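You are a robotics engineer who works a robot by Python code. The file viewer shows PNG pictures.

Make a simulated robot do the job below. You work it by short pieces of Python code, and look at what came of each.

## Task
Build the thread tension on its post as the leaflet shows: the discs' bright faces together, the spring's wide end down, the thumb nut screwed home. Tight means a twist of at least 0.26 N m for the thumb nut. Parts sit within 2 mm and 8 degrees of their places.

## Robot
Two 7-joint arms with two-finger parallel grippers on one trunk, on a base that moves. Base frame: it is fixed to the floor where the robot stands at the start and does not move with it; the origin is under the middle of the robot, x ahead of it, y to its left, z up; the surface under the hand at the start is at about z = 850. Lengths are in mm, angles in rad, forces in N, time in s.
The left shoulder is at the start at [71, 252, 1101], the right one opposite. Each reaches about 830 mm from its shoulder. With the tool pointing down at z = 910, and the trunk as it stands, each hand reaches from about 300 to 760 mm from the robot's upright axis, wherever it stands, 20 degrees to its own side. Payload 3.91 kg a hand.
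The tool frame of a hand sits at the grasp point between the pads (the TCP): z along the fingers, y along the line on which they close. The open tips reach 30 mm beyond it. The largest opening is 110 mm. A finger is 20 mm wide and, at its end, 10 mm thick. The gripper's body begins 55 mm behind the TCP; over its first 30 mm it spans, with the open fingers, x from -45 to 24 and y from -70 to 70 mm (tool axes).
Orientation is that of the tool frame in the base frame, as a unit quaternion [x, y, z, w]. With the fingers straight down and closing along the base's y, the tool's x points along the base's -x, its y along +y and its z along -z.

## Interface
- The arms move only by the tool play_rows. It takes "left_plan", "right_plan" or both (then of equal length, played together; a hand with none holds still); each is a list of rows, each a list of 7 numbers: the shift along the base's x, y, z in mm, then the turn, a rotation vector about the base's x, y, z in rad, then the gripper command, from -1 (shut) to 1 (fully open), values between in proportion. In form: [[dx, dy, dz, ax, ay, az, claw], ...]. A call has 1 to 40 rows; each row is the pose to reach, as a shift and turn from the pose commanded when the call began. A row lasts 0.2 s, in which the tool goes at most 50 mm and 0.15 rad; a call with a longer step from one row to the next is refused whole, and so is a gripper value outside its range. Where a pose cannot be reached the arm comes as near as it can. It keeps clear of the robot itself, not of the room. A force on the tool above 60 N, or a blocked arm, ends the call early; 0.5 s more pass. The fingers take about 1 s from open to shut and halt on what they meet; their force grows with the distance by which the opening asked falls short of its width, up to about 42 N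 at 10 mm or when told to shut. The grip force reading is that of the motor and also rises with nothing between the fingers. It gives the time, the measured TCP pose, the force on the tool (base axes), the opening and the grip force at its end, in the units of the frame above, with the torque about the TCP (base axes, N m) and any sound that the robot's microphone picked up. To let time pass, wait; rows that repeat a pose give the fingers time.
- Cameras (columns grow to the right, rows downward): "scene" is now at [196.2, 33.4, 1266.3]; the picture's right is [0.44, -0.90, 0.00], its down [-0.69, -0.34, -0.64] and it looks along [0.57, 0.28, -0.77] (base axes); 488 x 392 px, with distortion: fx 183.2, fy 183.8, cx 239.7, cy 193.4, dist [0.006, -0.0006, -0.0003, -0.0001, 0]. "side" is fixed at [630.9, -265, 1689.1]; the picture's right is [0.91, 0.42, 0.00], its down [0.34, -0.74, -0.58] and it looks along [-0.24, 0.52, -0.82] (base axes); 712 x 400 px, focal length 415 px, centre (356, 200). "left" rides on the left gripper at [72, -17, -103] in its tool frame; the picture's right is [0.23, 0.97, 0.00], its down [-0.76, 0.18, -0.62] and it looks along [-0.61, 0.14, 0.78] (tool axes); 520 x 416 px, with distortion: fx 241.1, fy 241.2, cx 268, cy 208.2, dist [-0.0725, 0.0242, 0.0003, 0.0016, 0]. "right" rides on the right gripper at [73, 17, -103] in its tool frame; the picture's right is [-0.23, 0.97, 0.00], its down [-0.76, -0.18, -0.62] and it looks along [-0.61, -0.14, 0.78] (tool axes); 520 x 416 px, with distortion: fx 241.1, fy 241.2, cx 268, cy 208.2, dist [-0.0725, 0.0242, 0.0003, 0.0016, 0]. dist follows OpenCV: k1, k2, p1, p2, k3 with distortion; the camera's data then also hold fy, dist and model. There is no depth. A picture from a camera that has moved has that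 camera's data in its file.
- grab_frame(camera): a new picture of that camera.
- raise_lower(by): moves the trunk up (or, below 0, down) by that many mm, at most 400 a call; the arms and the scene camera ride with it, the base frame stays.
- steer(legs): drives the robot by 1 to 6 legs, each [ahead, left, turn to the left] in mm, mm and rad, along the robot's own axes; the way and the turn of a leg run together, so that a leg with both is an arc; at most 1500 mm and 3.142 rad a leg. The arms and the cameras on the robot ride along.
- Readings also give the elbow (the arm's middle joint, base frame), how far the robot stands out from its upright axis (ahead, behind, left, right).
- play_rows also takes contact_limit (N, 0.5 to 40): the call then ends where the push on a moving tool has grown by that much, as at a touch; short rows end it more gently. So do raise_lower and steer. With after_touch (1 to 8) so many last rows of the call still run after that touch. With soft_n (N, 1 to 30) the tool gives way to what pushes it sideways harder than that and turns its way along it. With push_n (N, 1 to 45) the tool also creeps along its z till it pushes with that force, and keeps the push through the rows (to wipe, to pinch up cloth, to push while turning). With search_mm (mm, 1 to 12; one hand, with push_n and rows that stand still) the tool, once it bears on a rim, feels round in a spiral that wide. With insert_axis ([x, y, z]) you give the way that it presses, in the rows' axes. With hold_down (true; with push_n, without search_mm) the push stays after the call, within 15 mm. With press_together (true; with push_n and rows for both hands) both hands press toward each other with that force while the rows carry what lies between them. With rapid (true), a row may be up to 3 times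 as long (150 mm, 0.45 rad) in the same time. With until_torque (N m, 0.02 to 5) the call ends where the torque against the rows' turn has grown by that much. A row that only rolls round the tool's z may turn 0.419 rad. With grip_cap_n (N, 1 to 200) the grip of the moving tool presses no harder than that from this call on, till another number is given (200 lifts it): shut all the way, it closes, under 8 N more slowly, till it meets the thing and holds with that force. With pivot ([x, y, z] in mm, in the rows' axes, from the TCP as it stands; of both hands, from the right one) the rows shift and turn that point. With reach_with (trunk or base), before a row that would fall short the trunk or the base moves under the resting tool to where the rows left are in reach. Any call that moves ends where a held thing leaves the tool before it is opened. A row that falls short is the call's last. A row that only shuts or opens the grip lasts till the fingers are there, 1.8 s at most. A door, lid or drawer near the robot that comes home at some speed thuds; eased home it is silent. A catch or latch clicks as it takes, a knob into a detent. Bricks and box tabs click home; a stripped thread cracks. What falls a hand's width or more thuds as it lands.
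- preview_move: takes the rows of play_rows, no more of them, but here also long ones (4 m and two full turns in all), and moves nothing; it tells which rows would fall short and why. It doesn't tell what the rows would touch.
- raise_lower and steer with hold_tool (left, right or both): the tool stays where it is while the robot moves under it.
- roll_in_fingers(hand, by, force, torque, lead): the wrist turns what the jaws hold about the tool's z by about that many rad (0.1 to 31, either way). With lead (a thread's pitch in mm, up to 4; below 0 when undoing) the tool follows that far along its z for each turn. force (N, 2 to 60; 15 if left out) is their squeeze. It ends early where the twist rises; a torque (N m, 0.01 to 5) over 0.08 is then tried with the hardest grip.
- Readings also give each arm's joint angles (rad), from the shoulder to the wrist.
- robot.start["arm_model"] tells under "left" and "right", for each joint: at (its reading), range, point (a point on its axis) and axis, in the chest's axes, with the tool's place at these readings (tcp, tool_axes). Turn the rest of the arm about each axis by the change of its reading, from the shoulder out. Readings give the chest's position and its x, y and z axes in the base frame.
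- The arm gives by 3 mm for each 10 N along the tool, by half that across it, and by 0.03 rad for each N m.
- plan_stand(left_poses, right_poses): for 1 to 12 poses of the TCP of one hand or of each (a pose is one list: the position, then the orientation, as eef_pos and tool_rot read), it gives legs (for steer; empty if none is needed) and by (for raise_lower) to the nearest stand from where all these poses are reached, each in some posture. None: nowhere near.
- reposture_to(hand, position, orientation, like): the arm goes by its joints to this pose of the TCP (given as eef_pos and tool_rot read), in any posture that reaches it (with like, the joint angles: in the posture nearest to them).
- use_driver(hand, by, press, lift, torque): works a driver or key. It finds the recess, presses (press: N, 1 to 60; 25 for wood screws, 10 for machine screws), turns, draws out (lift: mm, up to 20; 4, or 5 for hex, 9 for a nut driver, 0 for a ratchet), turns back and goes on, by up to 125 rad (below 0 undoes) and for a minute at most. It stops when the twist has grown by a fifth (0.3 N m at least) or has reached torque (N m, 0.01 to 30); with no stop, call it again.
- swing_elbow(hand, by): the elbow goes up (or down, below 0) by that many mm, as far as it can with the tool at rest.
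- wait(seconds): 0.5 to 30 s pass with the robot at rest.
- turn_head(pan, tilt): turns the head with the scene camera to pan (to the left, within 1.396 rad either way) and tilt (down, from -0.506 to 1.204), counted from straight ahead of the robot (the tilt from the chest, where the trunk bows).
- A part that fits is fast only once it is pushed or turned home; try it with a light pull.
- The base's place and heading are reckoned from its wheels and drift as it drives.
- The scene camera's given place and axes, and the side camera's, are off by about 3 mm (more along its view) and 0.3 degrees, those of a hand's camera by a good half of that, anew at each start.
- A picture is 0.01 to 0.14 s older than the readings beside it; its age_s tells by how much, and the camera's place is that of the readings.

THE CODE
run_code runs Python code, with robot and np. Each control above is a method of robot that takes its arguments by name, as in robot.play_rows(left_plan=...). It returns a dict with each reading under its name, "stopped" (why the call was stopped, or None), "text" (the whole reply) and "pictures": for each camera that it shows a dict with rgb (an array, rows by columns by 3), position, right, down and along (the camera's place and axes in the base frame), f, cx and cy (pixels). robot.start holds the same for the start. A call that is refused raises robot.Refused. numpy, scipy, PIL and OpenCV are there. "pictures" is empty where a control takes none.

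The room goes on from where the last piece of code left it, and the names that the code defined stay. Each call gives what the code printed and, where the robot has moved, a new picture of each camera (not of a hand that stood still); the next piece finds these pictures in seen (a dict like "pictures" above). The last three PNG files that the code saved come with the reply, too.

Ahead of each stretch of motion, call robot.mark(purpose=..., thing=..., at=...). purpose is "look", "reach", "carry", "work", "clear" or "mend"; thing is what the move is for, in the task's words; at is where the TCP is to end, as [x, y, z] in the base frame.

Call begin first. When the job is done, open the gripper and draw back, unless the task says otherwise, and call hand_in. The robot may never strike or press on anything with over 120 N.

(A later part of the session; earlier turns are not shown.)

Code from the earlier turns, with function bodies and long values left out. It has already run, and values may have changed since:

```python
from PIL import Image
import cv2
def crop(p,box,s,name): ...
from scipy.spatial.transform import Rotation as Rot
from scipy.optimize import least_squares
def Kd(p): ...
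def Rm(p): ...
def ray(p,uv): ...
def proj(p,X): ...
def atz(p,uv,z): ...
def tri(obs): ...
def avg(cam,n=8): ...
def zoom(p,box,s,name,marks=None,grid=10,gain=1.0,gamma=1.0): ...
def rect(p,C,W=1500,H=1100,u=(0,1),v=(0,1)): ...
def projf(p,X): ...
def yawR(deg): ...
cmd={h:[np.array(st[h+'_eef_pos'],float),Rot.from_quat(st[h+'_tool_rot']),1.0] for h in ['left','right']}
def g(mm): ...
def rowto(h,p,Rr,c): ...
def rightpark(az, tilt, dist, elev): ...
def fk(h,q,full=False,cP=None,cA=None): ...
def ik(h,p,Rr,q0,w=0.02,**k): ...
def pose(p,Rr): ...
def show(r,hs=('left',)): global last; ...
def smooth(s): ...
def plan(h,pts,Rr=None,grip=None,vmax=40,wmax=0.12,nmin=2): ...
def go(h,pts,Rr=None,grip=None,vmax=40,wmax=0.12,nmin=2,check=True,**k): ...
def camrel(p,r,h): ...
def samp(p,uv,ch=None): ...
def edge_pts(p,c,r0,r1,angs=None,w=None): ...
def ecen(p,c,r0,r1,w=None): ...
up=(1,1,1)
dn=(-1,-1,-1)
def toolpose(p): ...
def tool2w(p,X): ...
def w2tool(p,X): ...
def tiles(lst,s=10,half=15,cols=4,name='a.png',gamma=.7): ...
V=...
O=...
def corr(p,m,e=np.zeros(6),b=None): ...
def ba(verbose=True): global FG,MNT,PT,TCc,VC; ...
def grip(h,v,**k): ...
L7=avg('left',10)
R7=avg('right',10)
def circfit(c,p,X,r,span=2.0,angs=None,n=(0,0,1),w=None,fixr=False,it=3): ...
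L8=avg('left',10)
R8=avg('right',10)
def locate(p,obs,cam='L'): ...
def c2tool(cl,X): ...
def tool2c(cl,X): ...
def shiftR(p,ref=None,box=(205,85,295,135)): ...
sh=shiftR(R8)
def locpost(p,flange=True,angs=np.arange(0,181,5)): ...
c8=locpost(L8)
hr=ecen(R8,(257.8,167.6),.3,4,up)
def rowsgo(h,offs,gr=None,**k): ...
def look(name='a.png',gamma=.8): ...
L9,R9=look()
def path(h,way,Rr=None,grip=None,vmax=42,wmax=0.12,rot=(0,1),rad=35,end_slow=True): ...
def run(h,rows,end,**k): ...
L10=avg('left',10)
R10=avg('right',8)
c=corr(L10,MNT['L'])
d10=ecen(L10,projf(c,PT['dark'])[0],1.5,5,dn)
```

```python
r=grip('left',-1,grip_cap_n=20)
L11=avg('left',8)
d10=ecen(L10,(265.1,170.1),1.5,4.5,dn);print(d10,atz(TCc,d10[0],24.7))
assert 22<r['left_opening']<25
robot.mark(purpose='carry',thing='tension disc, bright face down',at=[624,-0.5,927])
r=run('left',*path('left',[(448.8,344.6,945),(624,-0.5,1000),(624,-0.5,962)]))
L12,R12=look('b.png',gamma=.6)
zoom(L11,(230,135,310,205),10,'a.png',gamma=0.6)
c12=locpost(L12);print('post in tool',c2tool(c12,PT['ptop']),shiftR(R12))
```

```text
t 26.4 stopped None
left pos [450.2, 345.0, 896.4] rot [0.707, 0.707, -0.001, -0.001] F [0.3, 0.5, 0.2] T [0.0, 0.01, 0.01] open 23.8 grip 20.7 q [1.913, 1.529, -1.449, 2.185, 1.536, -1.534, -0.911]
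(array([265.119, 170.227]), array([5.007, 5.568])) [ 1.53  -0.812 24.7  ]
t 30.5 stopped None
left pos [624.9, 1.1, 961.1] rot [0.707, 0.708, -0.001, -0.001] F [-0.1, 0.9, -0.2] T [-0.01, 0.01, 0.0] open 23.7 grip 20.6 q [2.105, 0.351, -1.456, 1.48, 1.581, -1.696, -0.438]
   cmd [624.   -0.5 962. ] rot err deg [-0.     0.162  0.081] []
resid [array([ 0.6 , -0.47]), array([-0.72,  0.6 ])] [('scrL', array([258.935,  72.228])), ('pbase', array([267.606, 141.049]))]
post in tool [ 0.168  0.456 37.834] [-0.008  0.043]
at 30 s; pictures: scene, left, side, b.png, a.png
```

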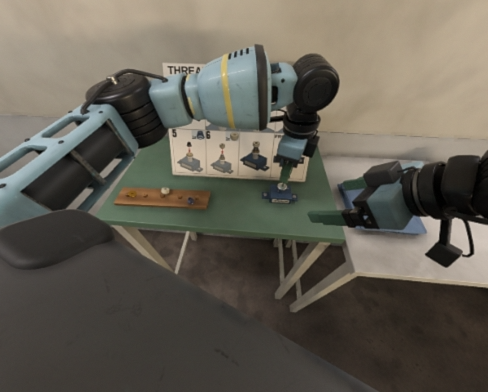

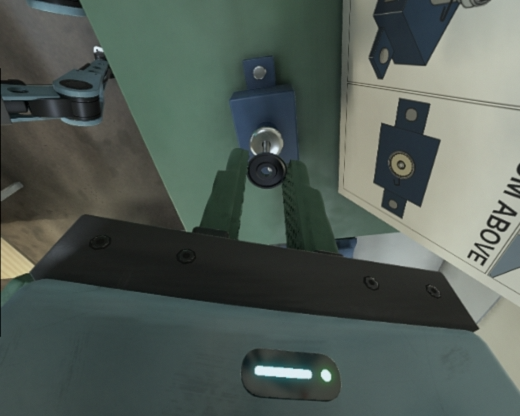

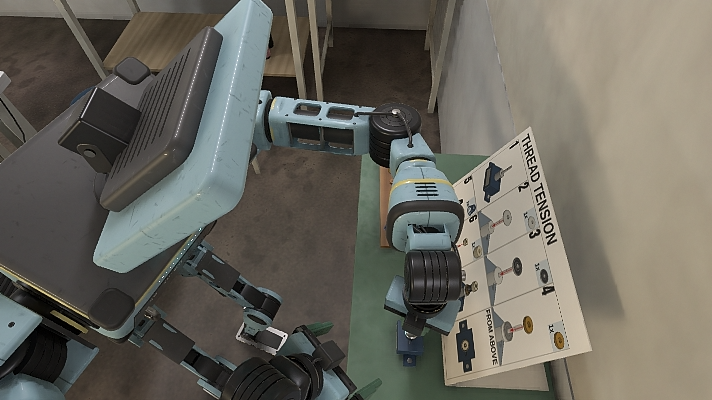

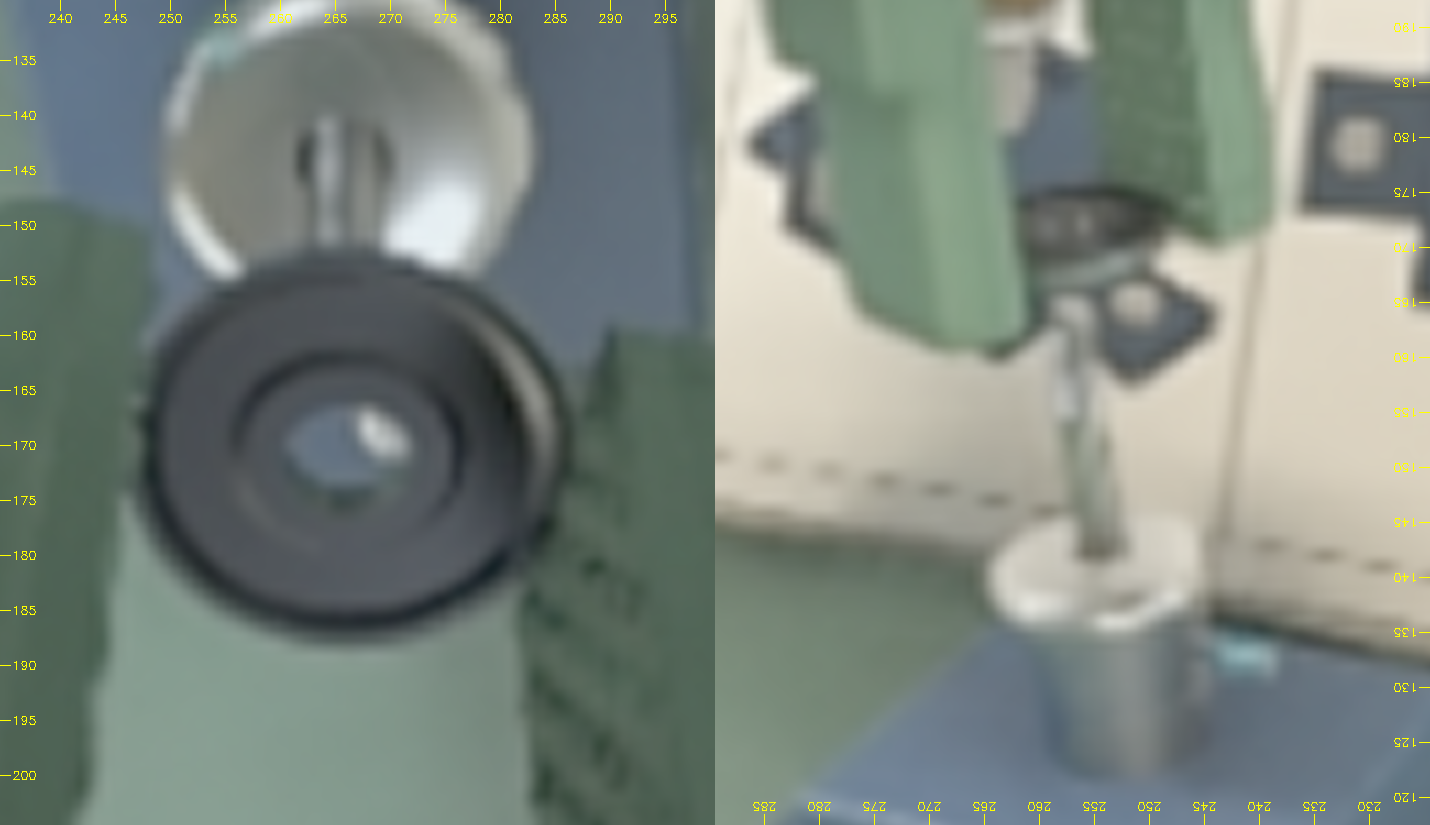

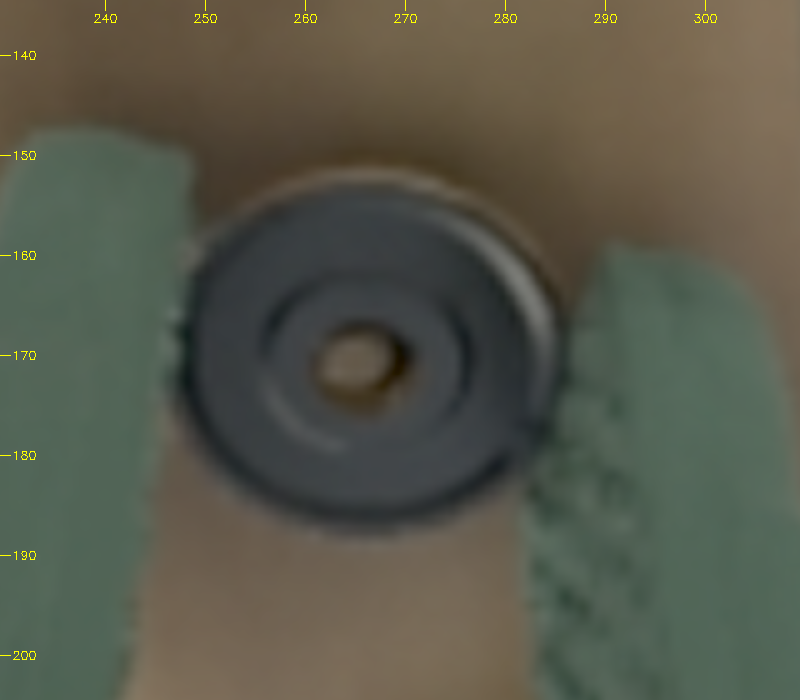

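```python
V['L8']=(L8,'L',1);V['L12']=(L12,'L',1);V['L9']=(L9,'L',1);V['L10']=(L10,'L',1)
O['scrL'].update(L8=ecen(L8,(260.5,74.2),4,10,dn)[0],L12=ecen(L12,(259,72.2),4,10,dn)[0],L9=ecen(L9,(258.5,84),5,11,dn)[0]);O['pbase']['L8']=(267.9,147.05)
O['lfA']={'L7':ecen(L7,(396,104),2,8,dn)[0],'L8':ecen(L8,(417.5,118.5),3,10,dn)[0],'L12':ecen(L12,(411.5,115),3,10,dn)[0],'L9':ecen(L9,(446,139),3,11,dn)[0],'R7':ecen(R7,(231,179.5),1,4.5,dn)[0]}
O['lfB']={'L7':ecen(L7,(383,189),2,7,dn)[0],'L8':ecen(L8,(398,209),2,8,dn)[0],'L12':ecen(L12,(393.5,204.5),2,8,dn)[0],'L9':ecen(L9,(415,239),2,8,dn)[0]}
print(O['lfA'],O['lfB'])
O['dark']['L10']=d10[0];O['gold']['L10']=ecen(L10,(255.5,110),3,9,up)[0];O['pinN']['L10']=(276.5,228.6)
O['pinG']={'L3':(238.6,43.6),'L10':ecen(L10,(246.5,82),2,6,dn)[0]}
ba()
tiles([(V[v][0],O[k][v]) for k in('lfA','lfB','pinG') for v in O[k]],name='a.png')
c12=VC['L12'];print('post in tool',c2tool(c12,PT['ptop']),c2tool(c12,PT['pbase']))
print('pin in tool at grasp',c2tool(VC['L10'],PT['dark']))
for z in(24,25,26):
    f=circfit(TCc,L12,[1.3,0,z],11.9,span=1,angs=np.r_[np.arange(-50,51,5),np.arange(130,231,5)]);print(f[:3])
print('hole',[atz(TCc,(266.2,171.3),z) for z in (25,26,27)])
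print(tri([(c12,np.array((266.2,171.3))),(VC['R7'],np.array((257.6,171.7)))]))
zoom(R12,(240,155,275,185),25,'b.png',grid=5,gamma=.6)
```

```text
{'L7': array([396.162, 104.129]), 'L8': array([417.95 , 118.398]), 'L12': array([410.875, 114.38 ]), 'L9': array([446.359, 139.899]), 'R7': array([231.037, 179.412])} {'L7': array([382.729, 187.976]), 'L8': array([397.434, 209.299]), 'L12': array([392.545, 203.823]), 'L9': array([414.778, 238.366])}
cost 54.534408293770646 171
[[ 0.298 -0.156  0.591  0.    -0.001 -0.005]
 [-0.214  1.598  0.293 -0.004  0.001  0.002]
 [ 1.182 -0.475  1.294 -0.001  0.002 -0.003]
 [ 2.406  0.807  2.076 -0.002 -0.    -0.002]] [ 0.169 -1.182 -0.   ] [-0.478  0.536 -0.283]
S0 [ 0.063  0.085 -0.086] [ 0.006 -0.001  0.015] 0.36
D [ 0.012 -0.046 -0.039] [-0.019 -0.006 -0.013] 0.23
L0 [ 0.041 -0.238  0.119] [-0.026 -0.007 -0.046] 0.41
R0 [-0.112  0.163 -0.004] [0.016 0.014 0.052] 0.89
L1 [0.194 0.405 0.25 ] [ 0.032 -0.044  0.058] 0.46
R1 [ 0.238 -0.114 -0.167] [-0.028 -0.015 -0.005] 0.63
S2 [-0.048 -0.091  0.082] [-0.017 -0.006  0.005] 0.31
R2 [-0.063  0.05   0.268] [ 0.024 -0.011 -0.03 ] 0.46
L3 [-0.374  0.628 -0.235] [ 0.049  0.029 -0.001] 0.2
L4 [-0.214 -0.298 -0.299] [0.002 0.003 0.003] 1.18
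L7 [0.612 0.158 0.314] [ 0.004 -0.049  0.007] 0.21
R7 [-0.101 -0.001 -0.084] [-0.     0.007 -0.002] 0.21
L5 [ 0.662  0.696 -0.205] [ 0.029 -0.021  0.015] 0.14
L8 [-0.694  0.447 -1.157] [ 0.04   0.054 -0.004] 0.17
L12 [-0.493 -1.04   0.004] [-0.053  0.027 -0.009] 0.16
L9 [ 0.086 -0.28   0.396] [-0.021 -0.01   0.004] 0.11
L10 [ 0.202 -0.709  0.538] [-0.04  -0.012  0.029] 0.33
bright [487.987 253.274 870.219] [0.327 0.433 0.772]
dark [448.542 345.194 869.773] [0.357 0.447 0.863]
gold [435.771 378.091 867.613] [0.367 0.449 0.905]
nut [486.95  300.077 874.536] [0.332 0.416 0.825]
pinN [467.98  298.639 868.258] [0.326 0.441 0.873]
pinS [507.484 207.274 868.913] [0.424 0.602 0.939]
pbase [623.525   1.048 894.459] [0.356 0.469 0.77 ]
ptop [623.7     0.787 926.908] [0.375 0.492 0.763]
scrL [608.274  40.472 855.403] [0.332 0.435 0.932]
scrR [638.498 -38.632 857.195] [0.555 0.614 0.891]
c1 [492.31  168.607 858.363] [0.393 0.472 0.78 ]
leafL [556.252 337.633 854.882] [0.471 0.453 0.902]
leafR [713.862 -52.889 853.902] [1.2   0.866 1.222]
hole7 [623.56    0.067 961.142] [0.398 0.593 0.83 ]
lfA [708.258  48.765 908.984] [0.671 0.474 0.94 ]
lfB [735.862 -19.552 908.747] [1.455 1.11  1.724]
pinG [428.76  391.286 871.405] [0.426 0.622 2.996]
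post in tool [-0.274 -0.225 35.619] [-0.113 -0.296 68.069]
pin in tool at grasp [ 0.893 -0.638 25.638]
(array([ 1.382, -0.194, 24.   ]), np.float64(12.300209246299241), np.float64(0.12829788325178182))
(array([ 0.814, -0.067, 25.   ]), np.float64(12.393470059826372), np.float64(0.13118415976442765))
(array([ 0.261,  0.063, 26.   ]), np.float64(12.496037636333032), np.float64(0.13438380486516266))
hole [array([ 0.71,  0.03, 25.  ]), array([ 0.147,  0.155, 26.   ]), array([-0.417,  0.28 , 27.   ])]
(array([624.356,   0.567, 935.595]), [array([0.2, 0.2]), array([ 0.1, -0.1])])
at 30 s; pictures: a.png, b.png
```

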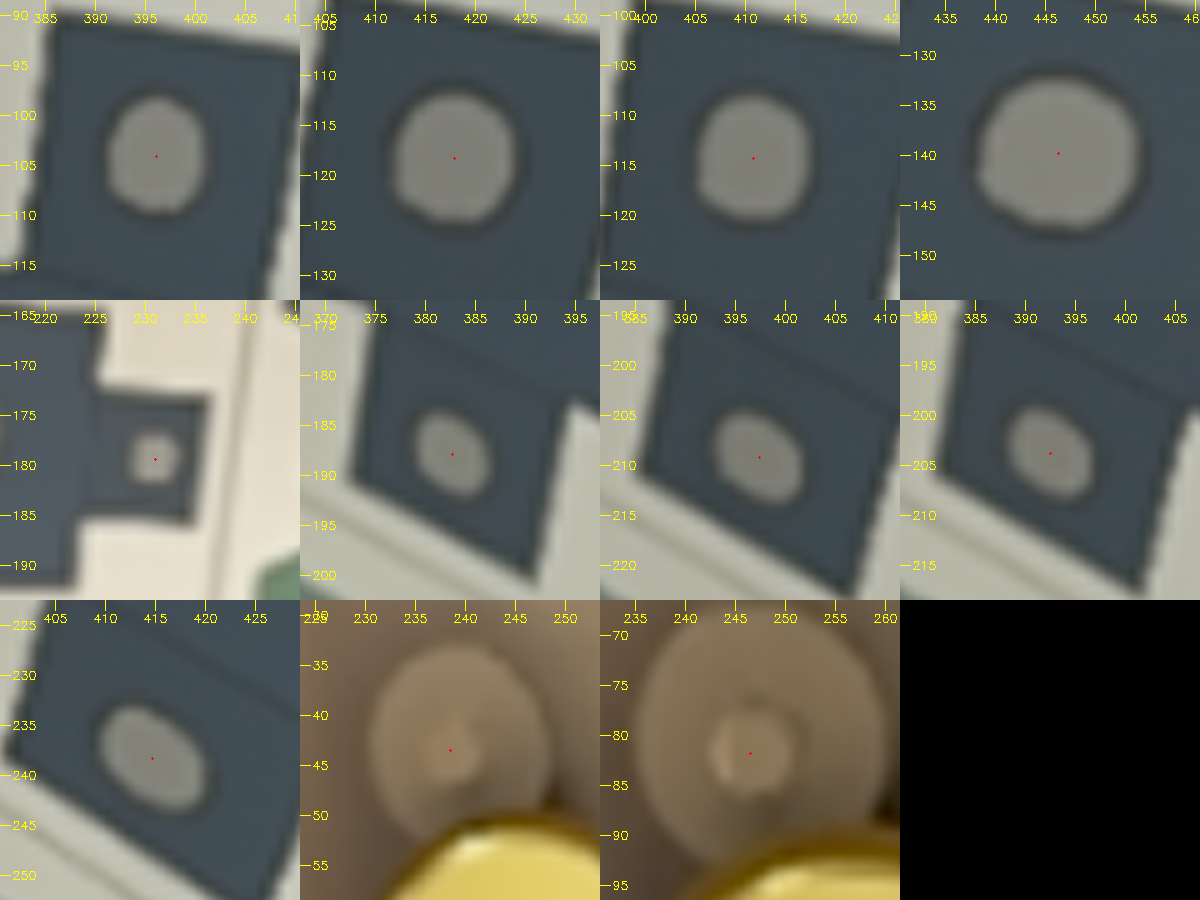

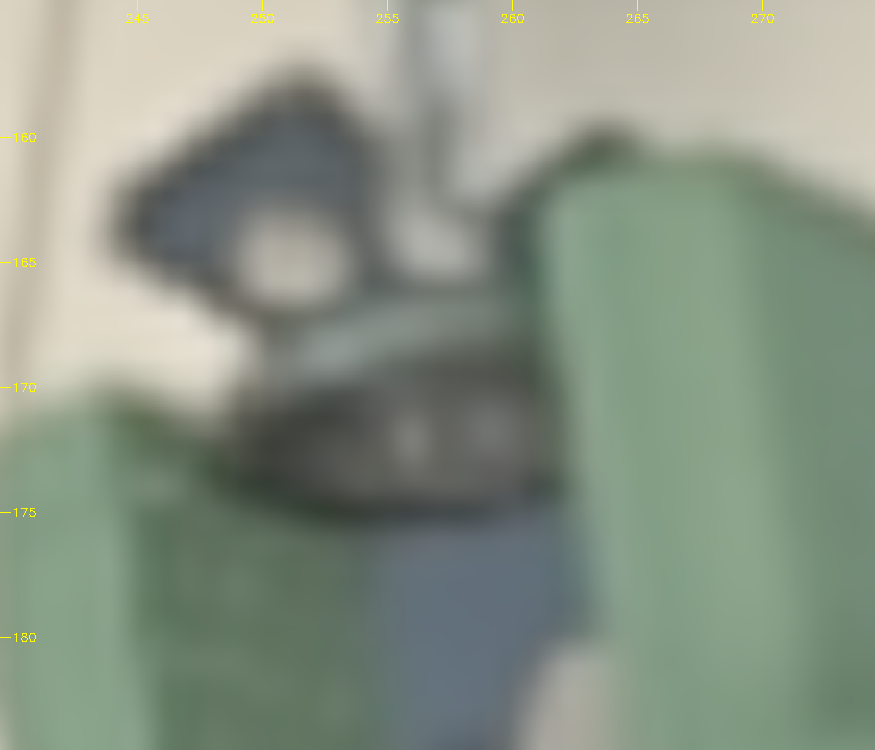

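```python
r=rowsgo('left',[(-.25,0,-z) for z in (2,4.5,6.5,8,9.5,11,13.5,17,21,25,29,32,34.5,36)],contact_limit=3)
L13,R13=look(gamma=.6)
```

```text
t: 33.0
left_eef_pos: [623.9, -0.1, 944.1]
left_tool_rot: [0.707, 0.708, -0.001, -0.001]
left_wrist_force: [-0.2, -0.8, 0.2]
left_wrist_torque: [-0.01, -0.02, -0.03]
left_opening: 23.7
left_finger_force: 21.0
left_joint angles: [2.073, 0.354, -1.466, 1.489, 1.555, -1.672, -0.435]
left_elbow: [470.0, 260.0, 1104.2]
right_eef_pos: [541.1, -120.1, 1005.4]
right_tool_rot: [-0.512, 0.789, 0.187, 0.285]
right_wrist_force: [-0.4, -0.4, -0.8]
right_wrist_torque: [-0.02, 0.01, 0.0]
right_opening: 110.1
right_finger_force: 0.0
right_joint angles: [2.002, 0.717, -1.321, 2.133, -1.707, 1.098, -2.852]
right_elbow: [412.9, -523.1, 1090.9]
left joints allow a turn about the tool's z of: [2.443, -3.491]
trunk travel left (down, up): [-369.0, 146.0]
robot x, y, heading: [74.4, -74.3, -0.007]
stands out: [605.0, 301.0, 407.0, 519.0]
chest position: [127.8, -75.6, 1113.7]
chest axes: [[0.8708, -0.0014, -0.4917], [0.0016, 1.0, 0.0], [0.4917, -0.0008, 0.8708]]
head pan, tilt: [0.452, 0.881]
stopped in row 10 (left hand): the force on the tool changed by as much as was asked; the commanded pose now lies on the row's line, as far along as the tool got
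t 33.0 stopped stopped in row 10 (left hand): the force on the tool changed by as much as was asked; the commanded pose now lies on the row's line, as far along as the tool got
left pos [623.9, -0.1, 944.1] rot [0.707, 0.708, -0.001, -0.001] F [-0.2, -0.8, 0.2] T [-0.01, -0.02, -0.03] open 23.7 grip 21.0 q [2.073, 0.354, -1.466, 1.489, 1.555, -1.672, -0.435]
at 33 s; pictures: scene, left, side, a.png
```

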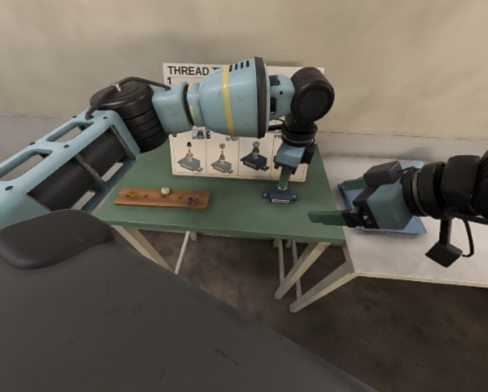

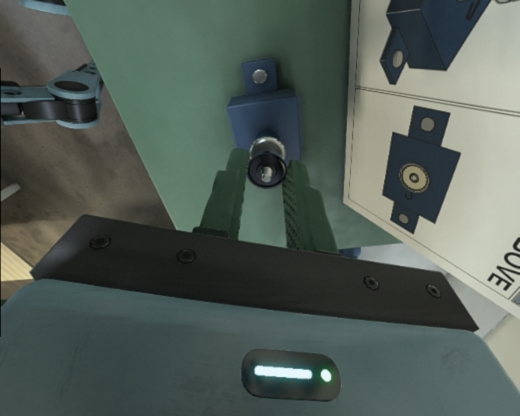

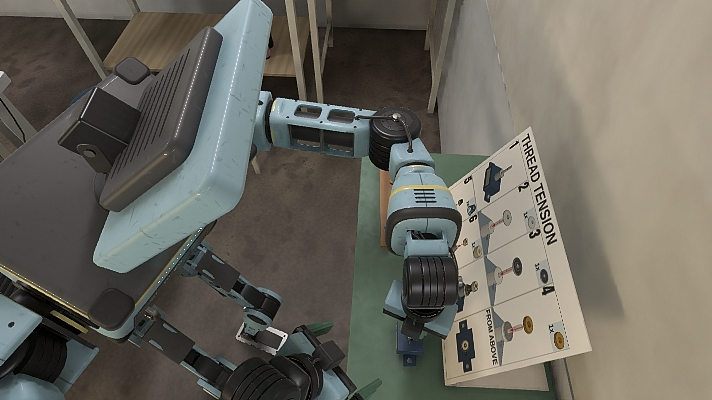

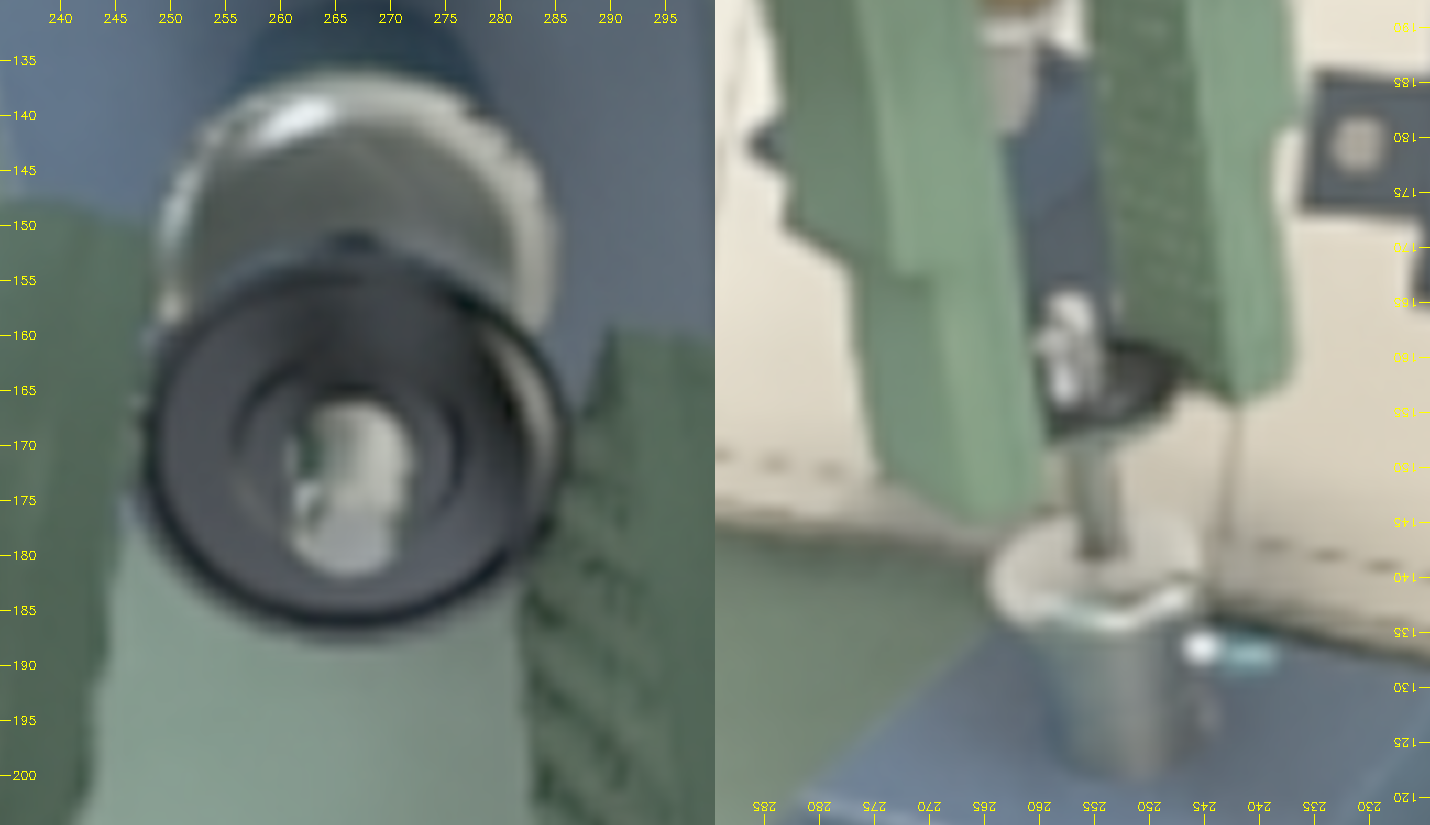

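```python
def locpost(p):
    c=corr(p,MNT['L']);obs=[]
    for k,(a,b) in(('scrL',(4,11)),('lfA',(3,11)),('lfB',(2,8))):
        obs.append((k,ecen(p,projf(c,PT[k])[0],a,b,dn)[0]))
    c=locate(p,obs);print('resid',[(projf(c,PT[k])[0]-u).round(2) for k,u in obs]);return c
c13=locpost(L13);pt=c2tool(c13,PT['ptop']);pb=c2tool(c13,PT['pbase']);print(pt,pb,'first disc release',c2tool(VC['L9'],PT['pbase']))
dz=pb[2]-32.0;print(dz)
r=rowsgo('left',[(0.15,0,-dz*s) for s in (.12,.3,.52,.73,.9,1)],contact_limit=5)
L14,R14=look(gamma=.6);print(c2tool(locpost(L14),PT['pbase']))
```

```text
resid [array([0.09, 0.  ]), array([-0.05, -0.02]), array([ 0.02, -0.07])]
[ 0.259  0.578 17.387] [ 0.46   0.494 49.837] first disc release [-0.672  0.699 29.237]
17.8371123580352
t: 35.0
left_eef_pos: [622.7, 0.8, 928.9]
left_tool_rot: [0.707, 0.707, 0.0, -0.001]
left_wrist_force: [1.1, 0.3, 0.6]
left_wrist_torque: [0.01, 0.01, -0.02]
left_opening: 23.7
left_finger_force: 20.7
left_joint angles: [2.049, 0.356, -1.473, 1.492, 1.532, -1.653, -0.435]
left_elbow: [469.9, 266.1, 1095.7]
right_eef_pos: [541.1, -120.1, 1005.3]
right_tool_rot: [-0.512, 0.789, 0.187, 0.285]
right_wrist_force: [0.1, -0.3, 1.4]
right_wrist_torque: [0.04, 0.02, -0.01]
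right_opening: 110.1
right_finger_force: 0.0
right_joint angles: [2.002, 0.717, -1.321, 2.133, -1.707, 1.098, -2.852]
right_elbow: [412.9, -523.1, 1090.9]
left joints allow a turn about the tool's z of: [2.443, -3.491]
trunk travel left (down, up): [-369.0, 146.0]
robot x, y, heading: [74.4, -74.3, -0.007]
stands out: [605.0, 301.0, 408.0, 519.0]
chest position: [127.9, -75.5, 1113.6]
chest axes: [[0.8708, -0.0014, -0.4917], [0.0016, 1.0, 0.0], [0.4917, -0.0008, 0.8708]]
head pan, tilt: [0.452, 0.881]
stopped in row 6 (left hand): the force on the tool changed by as much as was asked; the commanded pose now lies on the row's line, as far along as the tool got
t 35.0 stopped stopped in row 6 (left hand): the force on the tool changed by as much as was asked; the commanded pose now lies on the row's line, as far along as the tool got
left pos [622.7, 0.8, 928.9] rot [0.707, 0.707, 0.0, -0.001] F [1.1, 0.3, 0.6] T [0.01, 0.01, -0.02] open 23.7 grip 20.7 q [2.049, 0.356, -1.473, 1.492, 1.532, -1.653, -0.435]
resid [array([ 0.02, -0.01]), array([0.  , 0.01]), array([-0.02,  0.04])]
[ 0.524  0.475 34.558]
at 35 s; pictures: scene, left, side, a.png
```

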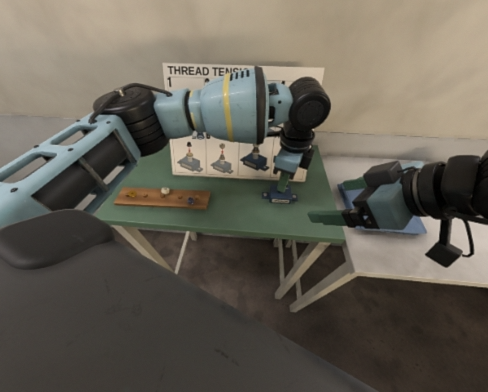

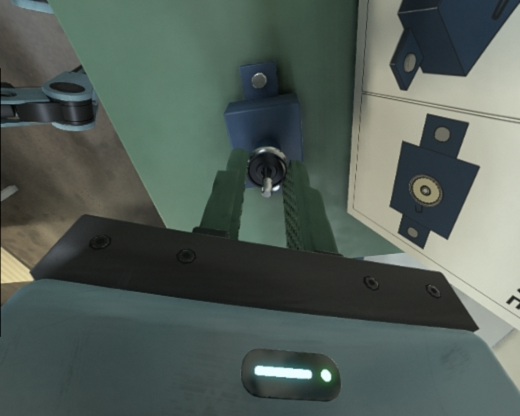

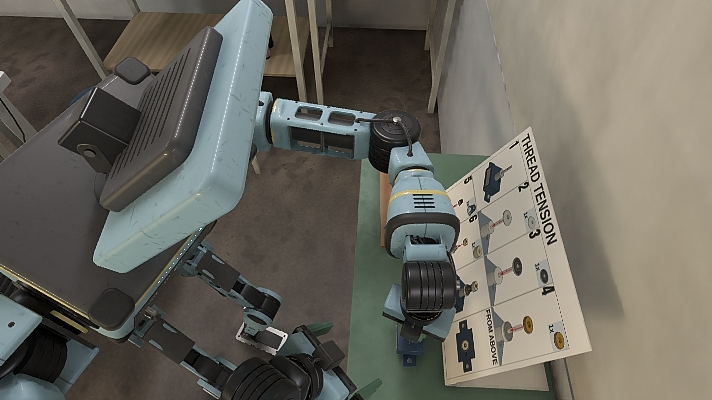

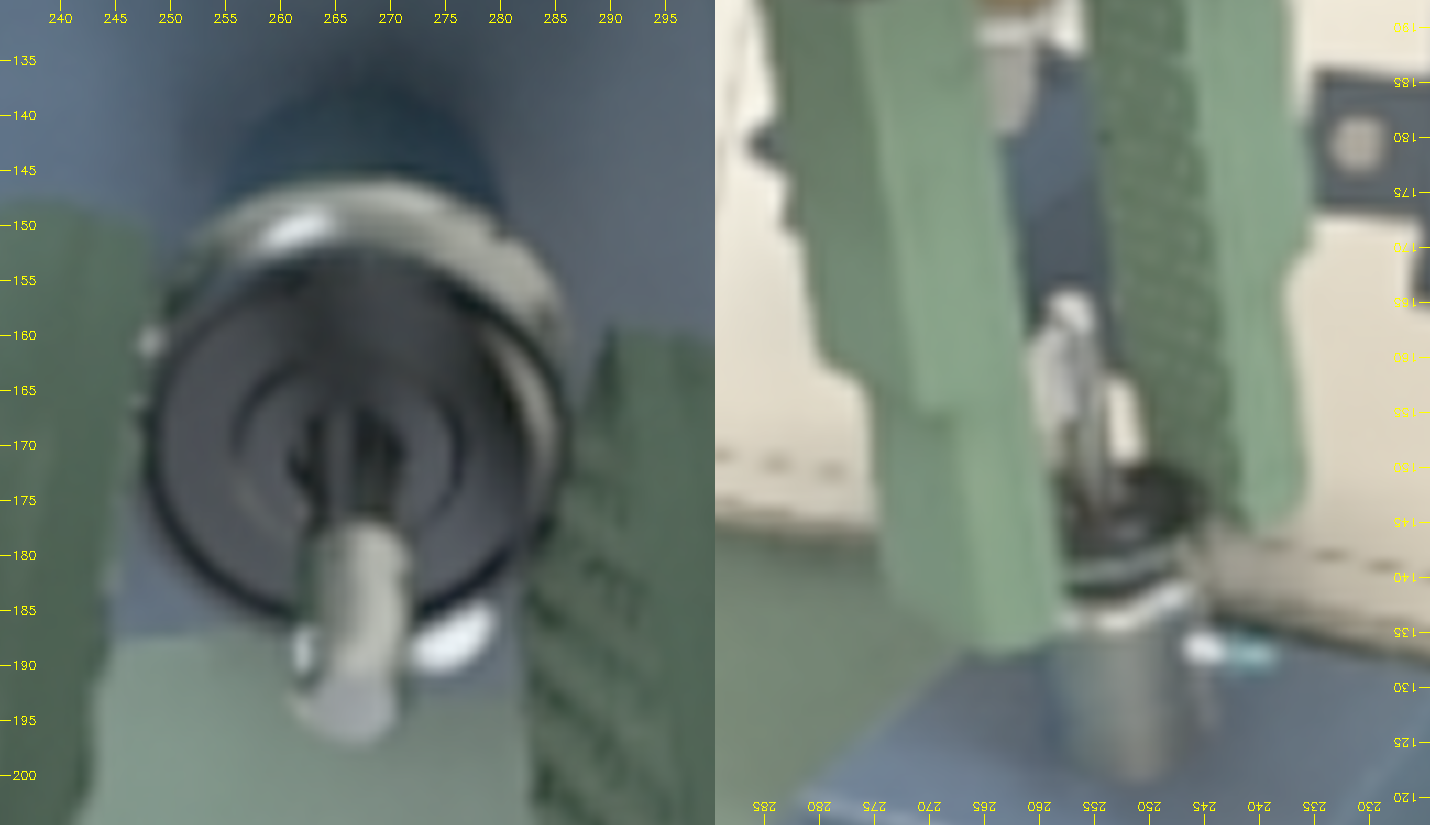

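```python
def frame(n):
    n=np.array(n,float);n/=np.linalg.norm(n);a=np.cross([0,1,0],n);a/=np.linalg.norm(a);return a,np.cross(n,a),n
def ring(X,n,r,N=72):
    a,b,n=frame(n);t=np.linspace(0,2*np.pi,N,endpoint=False);return np.array(X)+r*(np.cos(t)[:,None]*a+np.sin(t)[:,None]*b)
from scipy.spatial import ConvexHull
def hulld(U,E):
    eq=ConvexHull(U).equations;return (E@eq[:,:2].T+eq[:,2]).max(1)
def cyl(c,X,n,r,t):
    n=frame(n)[2];return projf(c,np.vstack([ring(X,n,r),ring(X-n*t,n,r)]))
def sil_edges(p,U,span,w,N=60):
    cen=U.mean(0);an=np.linspace(0,2*np.pi,N,endpoint=False);d=np.stack([np.cos(an),np.sin(an)],1);eq=ConvexHull(U).equations
    den=d@eq[:,:2].T;r0=np.where(den>1e-9,-(cen@eq[:,:2].T+eq[:,2])/np.maximum(den,1e-9),1e9).min(1)
    rr=r0[:,None]+np.arange(-span,span,.05);v=samp(p,cen+d[:,None]*rr[...,None]);s=-np.gradient(v@np.array(w,float),axis=1)
    return cen+d*rr[np.arange(N),s.argmax(1)][:,None]
def fitcyl(views,holes,x0,w):
    x=np.array(x0,float)
    for span in(3,2,1.5):
        E={v:sil_edges(c,cyl(c,x[:3],[x[3],x[4],1],x[5],x[6]),span,w) for v,c in views.items()}
        def f(x): return np.concatenate([hulld(cyl(c,x[:3],[x[3],x[4],1],x[5],x[6]),E[v]) for v,c in views.items()]+[3*(projf(views[v],x[:3])[0]-holes[v]) for v in views if v in holes])
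        s=least_squares(f,x,loss='cauchy',f_scale=.3,x_scale='jac');x=s.x
    n=frame([x[3],x[4],1])[2];print('top',x[:3],'n',n,'tilt',np.degrees(np.arccos(n[2])),'az',np.degrees(np.arctan2(n[1],n[0])),'r',x[5],'t',x[6],'med',np.median(np.abs(s.fun)))
    return x,n
def showcyl(views,x,name,half=25,s=8):
    ims=[]
    for v,c in views.items():
        U=cyl(c,x[:3],[x[3],x[4],1],x[5],x[6]);u,v_=U.mean(0).round().astype(int)
        ims.append(zoom(c,(u-half,v_-half,u+half,v_+half),s,None,marks=U[::2],gamma=.6))
    while len(ims)%3: ims.append(ims[0]*0)
    Image.fromarray(np.vstack([np.hstack(ims[i:i+3]) for i in range(0,len(ims),3)])).save(name)
vg={v:VC[v] for v in('L10','L3','L1','L0','R0')}
xg,ng=fitcyl(vg,O['gold'],np.r_[PT['gold'],.2,-.35,11.5,3],(.5,1,-1.5));showcyl(vg,xg,'a.png')
vn={v:VC[v] for v in('L4','L5','L3','L1','R0')}
xn,nn=fitcyl(vn,O['nut'],np.r_[PT['nut'],.4,0,11,11],(0,1,1));showcyl(vn,xn,'b.png')
```

```text
top [435.737 378.01  867.379] n [ 0.205 -0.371  0.906] tilt 25.084412684832518 az -61.128955506477666 r 10.20603192231155 t 0.5592298661575017 med 0.16102515340735124
top [486.495 299.769 873.846] n [0.522 0.017 0.853] tilt 31.48642052915659 az 1.8990701041711022 r 10.516934872044311 t 8.730581901084253 med 0.15217817134339384
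at 35 s; pictures: a.png, b.png
```

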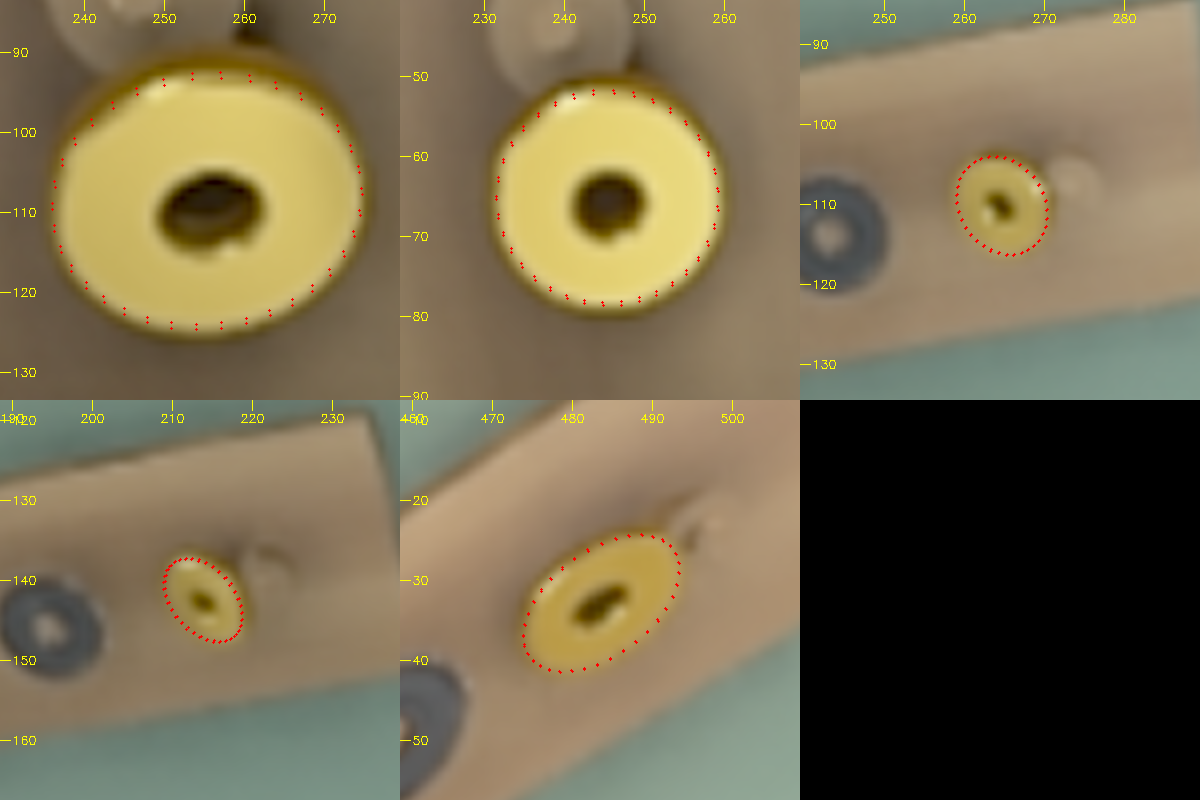

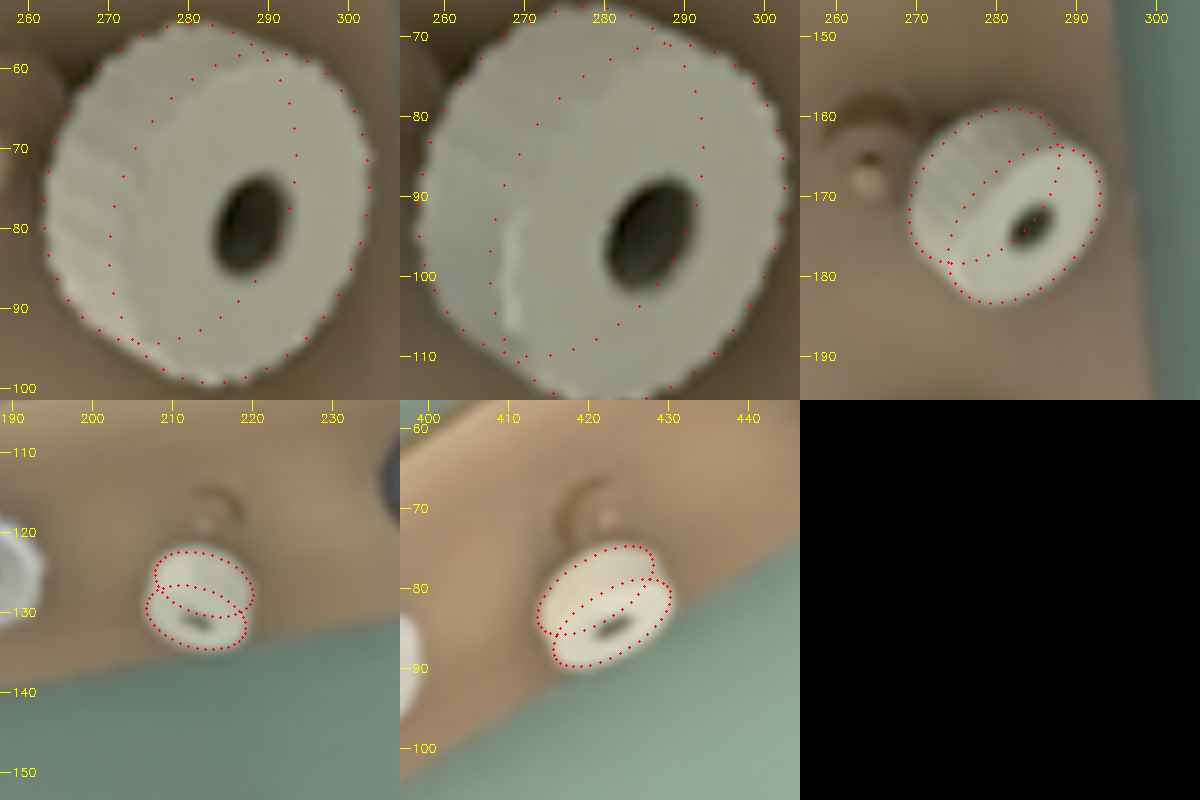

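```python
def toolR(n,xdir):
    z=-np.array(n)/np.linalg.norm(n);x=np.array(xdir,float);x-=z*(x@z);x/=np.linalg.norm(x);return Rot.from_matrix(np.stack([x,np.cross(z,x),z],1))
cmd['left'][0][2]=tool2c(locpost(L14),[0,0,0])[2]-0.3;print(cmd['left'][0])
Rg=toolR(ng,[-ng[0],-ng[1],0]);Pg=xg[:3]-Rg.apply([-2.5,0,25])
rows,end=path('left',[cmd['left'][0]+[0,0,63],Pg+ng*60,Pg+ng*11],Rg,grip=g(36),rot=(.15,.85))
print(robot.preview_move(left_plan=rows)['text'],len(rows))
robot.mark(purpose='clear',thing='tension disc, bright face down',at=list(map(float,cmd['left'][0])))
r=grip('left',g(36))
robot.mark(purpose='reach',thing='brass washer',at=list(map(float,Pg)))
r=run('left',rows,end)
L15=avg('left',10);R15=avg('right',8)
c=corr(L15,MNT['L']);print(toolpose(L15)[0])
zoom(L15,(200,100,340,240),7,'a.png',gamma=0.6,marks=np.vstack([projf(c,ring(xg[:3],ng,10.2,36)),projf(c,[PT['dark'],PT['gold'],PT['pinG']])]))
Image.fromarray(zoom(R15,(225,118,290,173),11,None,grid=5)[::-1,::-1]).save('b.png')
```

```text
resid [array([ 0.02, -0.01]), array([0.  , 0.01]), array([-0.02,  0.04])]
[623.9    -0.5   928.716]
every row is in reach 19
t 35.5 stopped None
left pos [622.6, 0.7, 928.9] rot [0.707, 0.707, 0.0, -0.001] F [-0.4, 0.5, 0.8] T [0.01, 0.02, 0.0] open 35.7 grip 0.2 q [2.049, 0.356, -1.473, 1.494, 1.532, -1.653, -0.435]
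t 39.6 stopped None
left pos [442.6, 367.2, 898.9] rot [0.497, 0.84, 0.109, -0.187] F [-0.2, -0.1, 0.0] T [0.03, 0.0, -0.04] open 35.7 grip 0.0 q [2.314, 1.337, -1.936, 2.147, 1.424, -1.845, -0.272]
   cmd [442.013 366.628 901.044] rot err deg [-0.144  0.101 -0.059] []
[442.411 366.412 899.387]
at 40 s; pictures: scene, left, side, a.png, b.png
```

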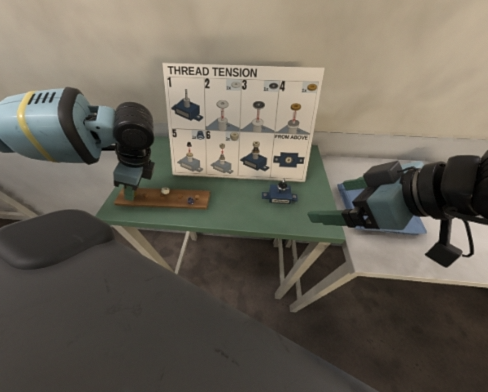

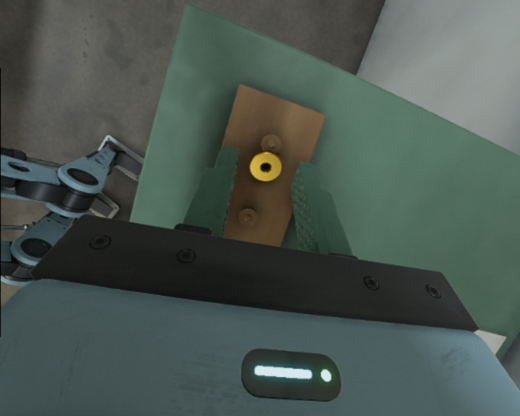

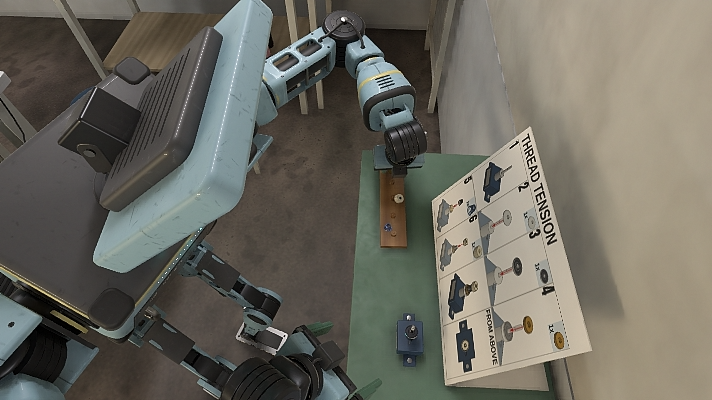

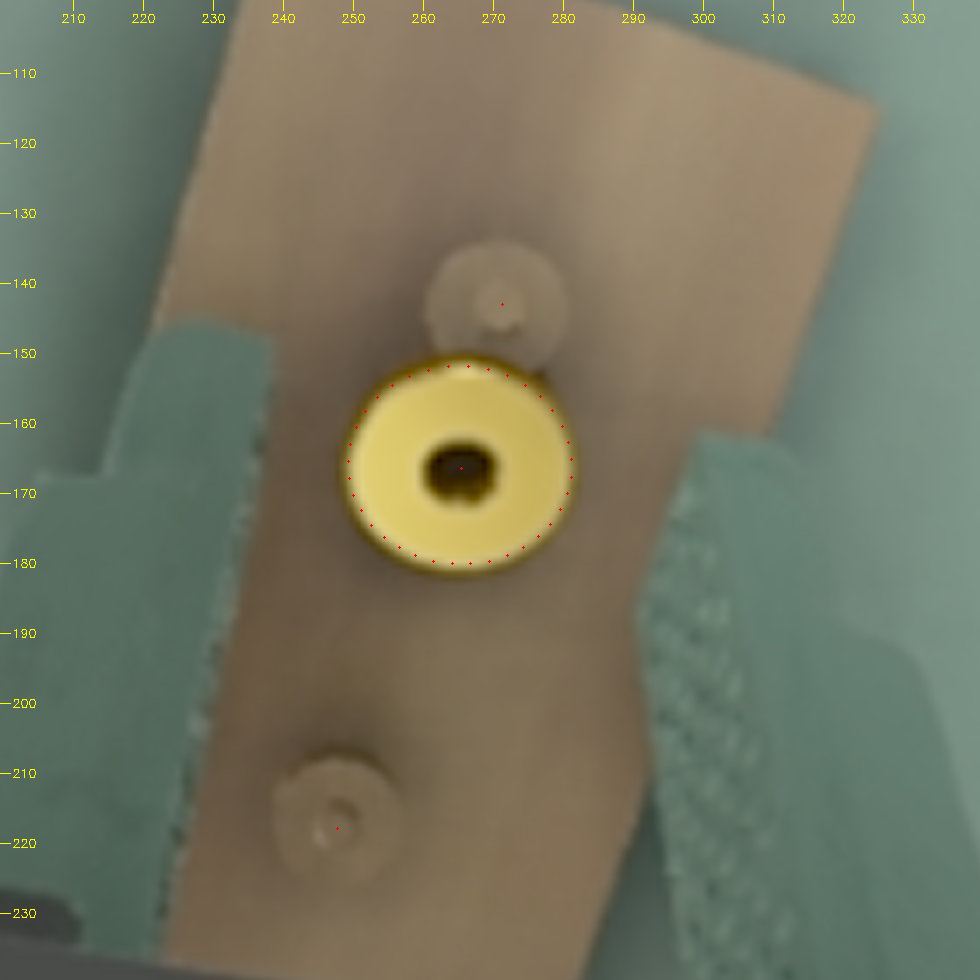

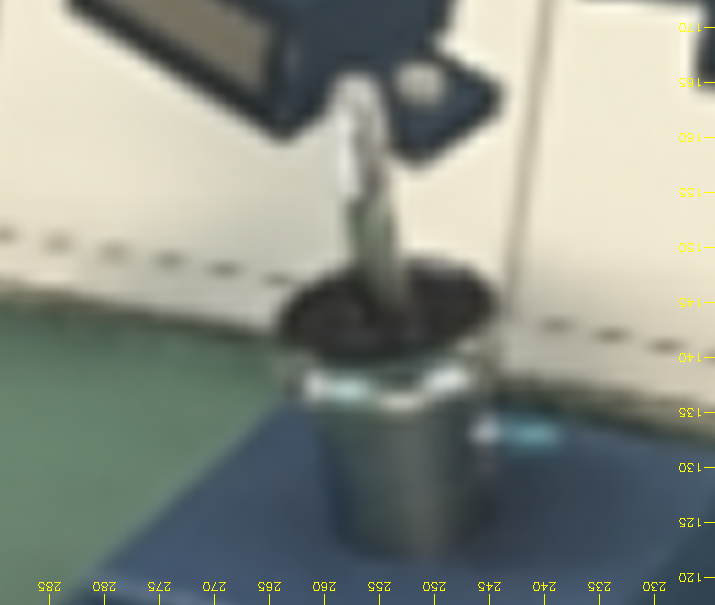

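```python
V['L15']=(L15,'L',1);O['gold']['L15']=(265.4,166.9);O['dark']['L15']=(247.3,217.8);O['pinG']['L15']=(270.9,143.3)
ba(False);c=VC['L15']
vg={v:VC[v] for v in('L15','L10','L3','L1','L0','R0')}
xg,ng2=fitcyl(vg,O['gold'],xg,(.5,1,-1.5))
wt=c2tool(c,xg[:3]);print(wt,tool2c(c,[0,0,0]),'axis in tool',c2tool(c,xg[:3]+ng2)-wt)
cmd['left'][0][2]-=1.5
d=Rg.apply(wt-[-2.5,0,25]);print(d,'low corner',tool2c(c,[-9.5,0,29.7])+d)
r=rowsgo('left',[d*s for s in(.25,.6,.88,1)],contact_limit=4)
L16=avg('left',8);zoom(L16,(225,135,305,210),8,'a.png',gamma=0.6,marks=projf(TCc,ring([-2.5,0,25],[0,0,1],10.2,36)))
if not r['stopped']:
    r=grip('left',-1,grip_cap_n=20)
    L17=avg('left',8);zoom(L17,(225,135,305,210),8,'b.png',gamma=0.6,marks=projf(TCc,ring([-2.5,0,25],[0,0,1],10.2,36)))
```

```text
top [435.815 377.972 867.353] n [ 0.206 -0.366  0.907] tilt 24.8558705293468 az -60.58646515155451 r 10.176221264103328 t 0.7610214756444802 med 0.1919067498722442
[-1.669 -0.17  34.699] [442.419 366.525 899.48 ] axis in tool [ 0.004  0.002 -1.   ]
[-2.497  4.178 -8.432] low corner [437.91  374.162 860.124]
t 40.7 stopped None
left pos [440.6, 371.3, 892.4] rot [0.496, 0.841, 0.109, -0.188] F [0.4, 0.3, -0.1] T [-0.02, -0.03, -0.03] open 35.7 grip 0.1 q [2.299, 1.353, -1.943, 2.149, 1.405, -1.831, -0.281]
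t 42.2 stopped None
left pos [440.5, 371.3, 892.3] rot [0.496, 0.841, 0.109, -0.188] F [-0.7, -0.7, 0.4] T [-0.01, -0.01, 0.02] open 20.2 grip 20.6 q [2.299, 1.353, -1.943, 2.149, 1.405, -1.831, -0.281]
at 42 s; pictures: scene, left, side, a.png, b.png
```

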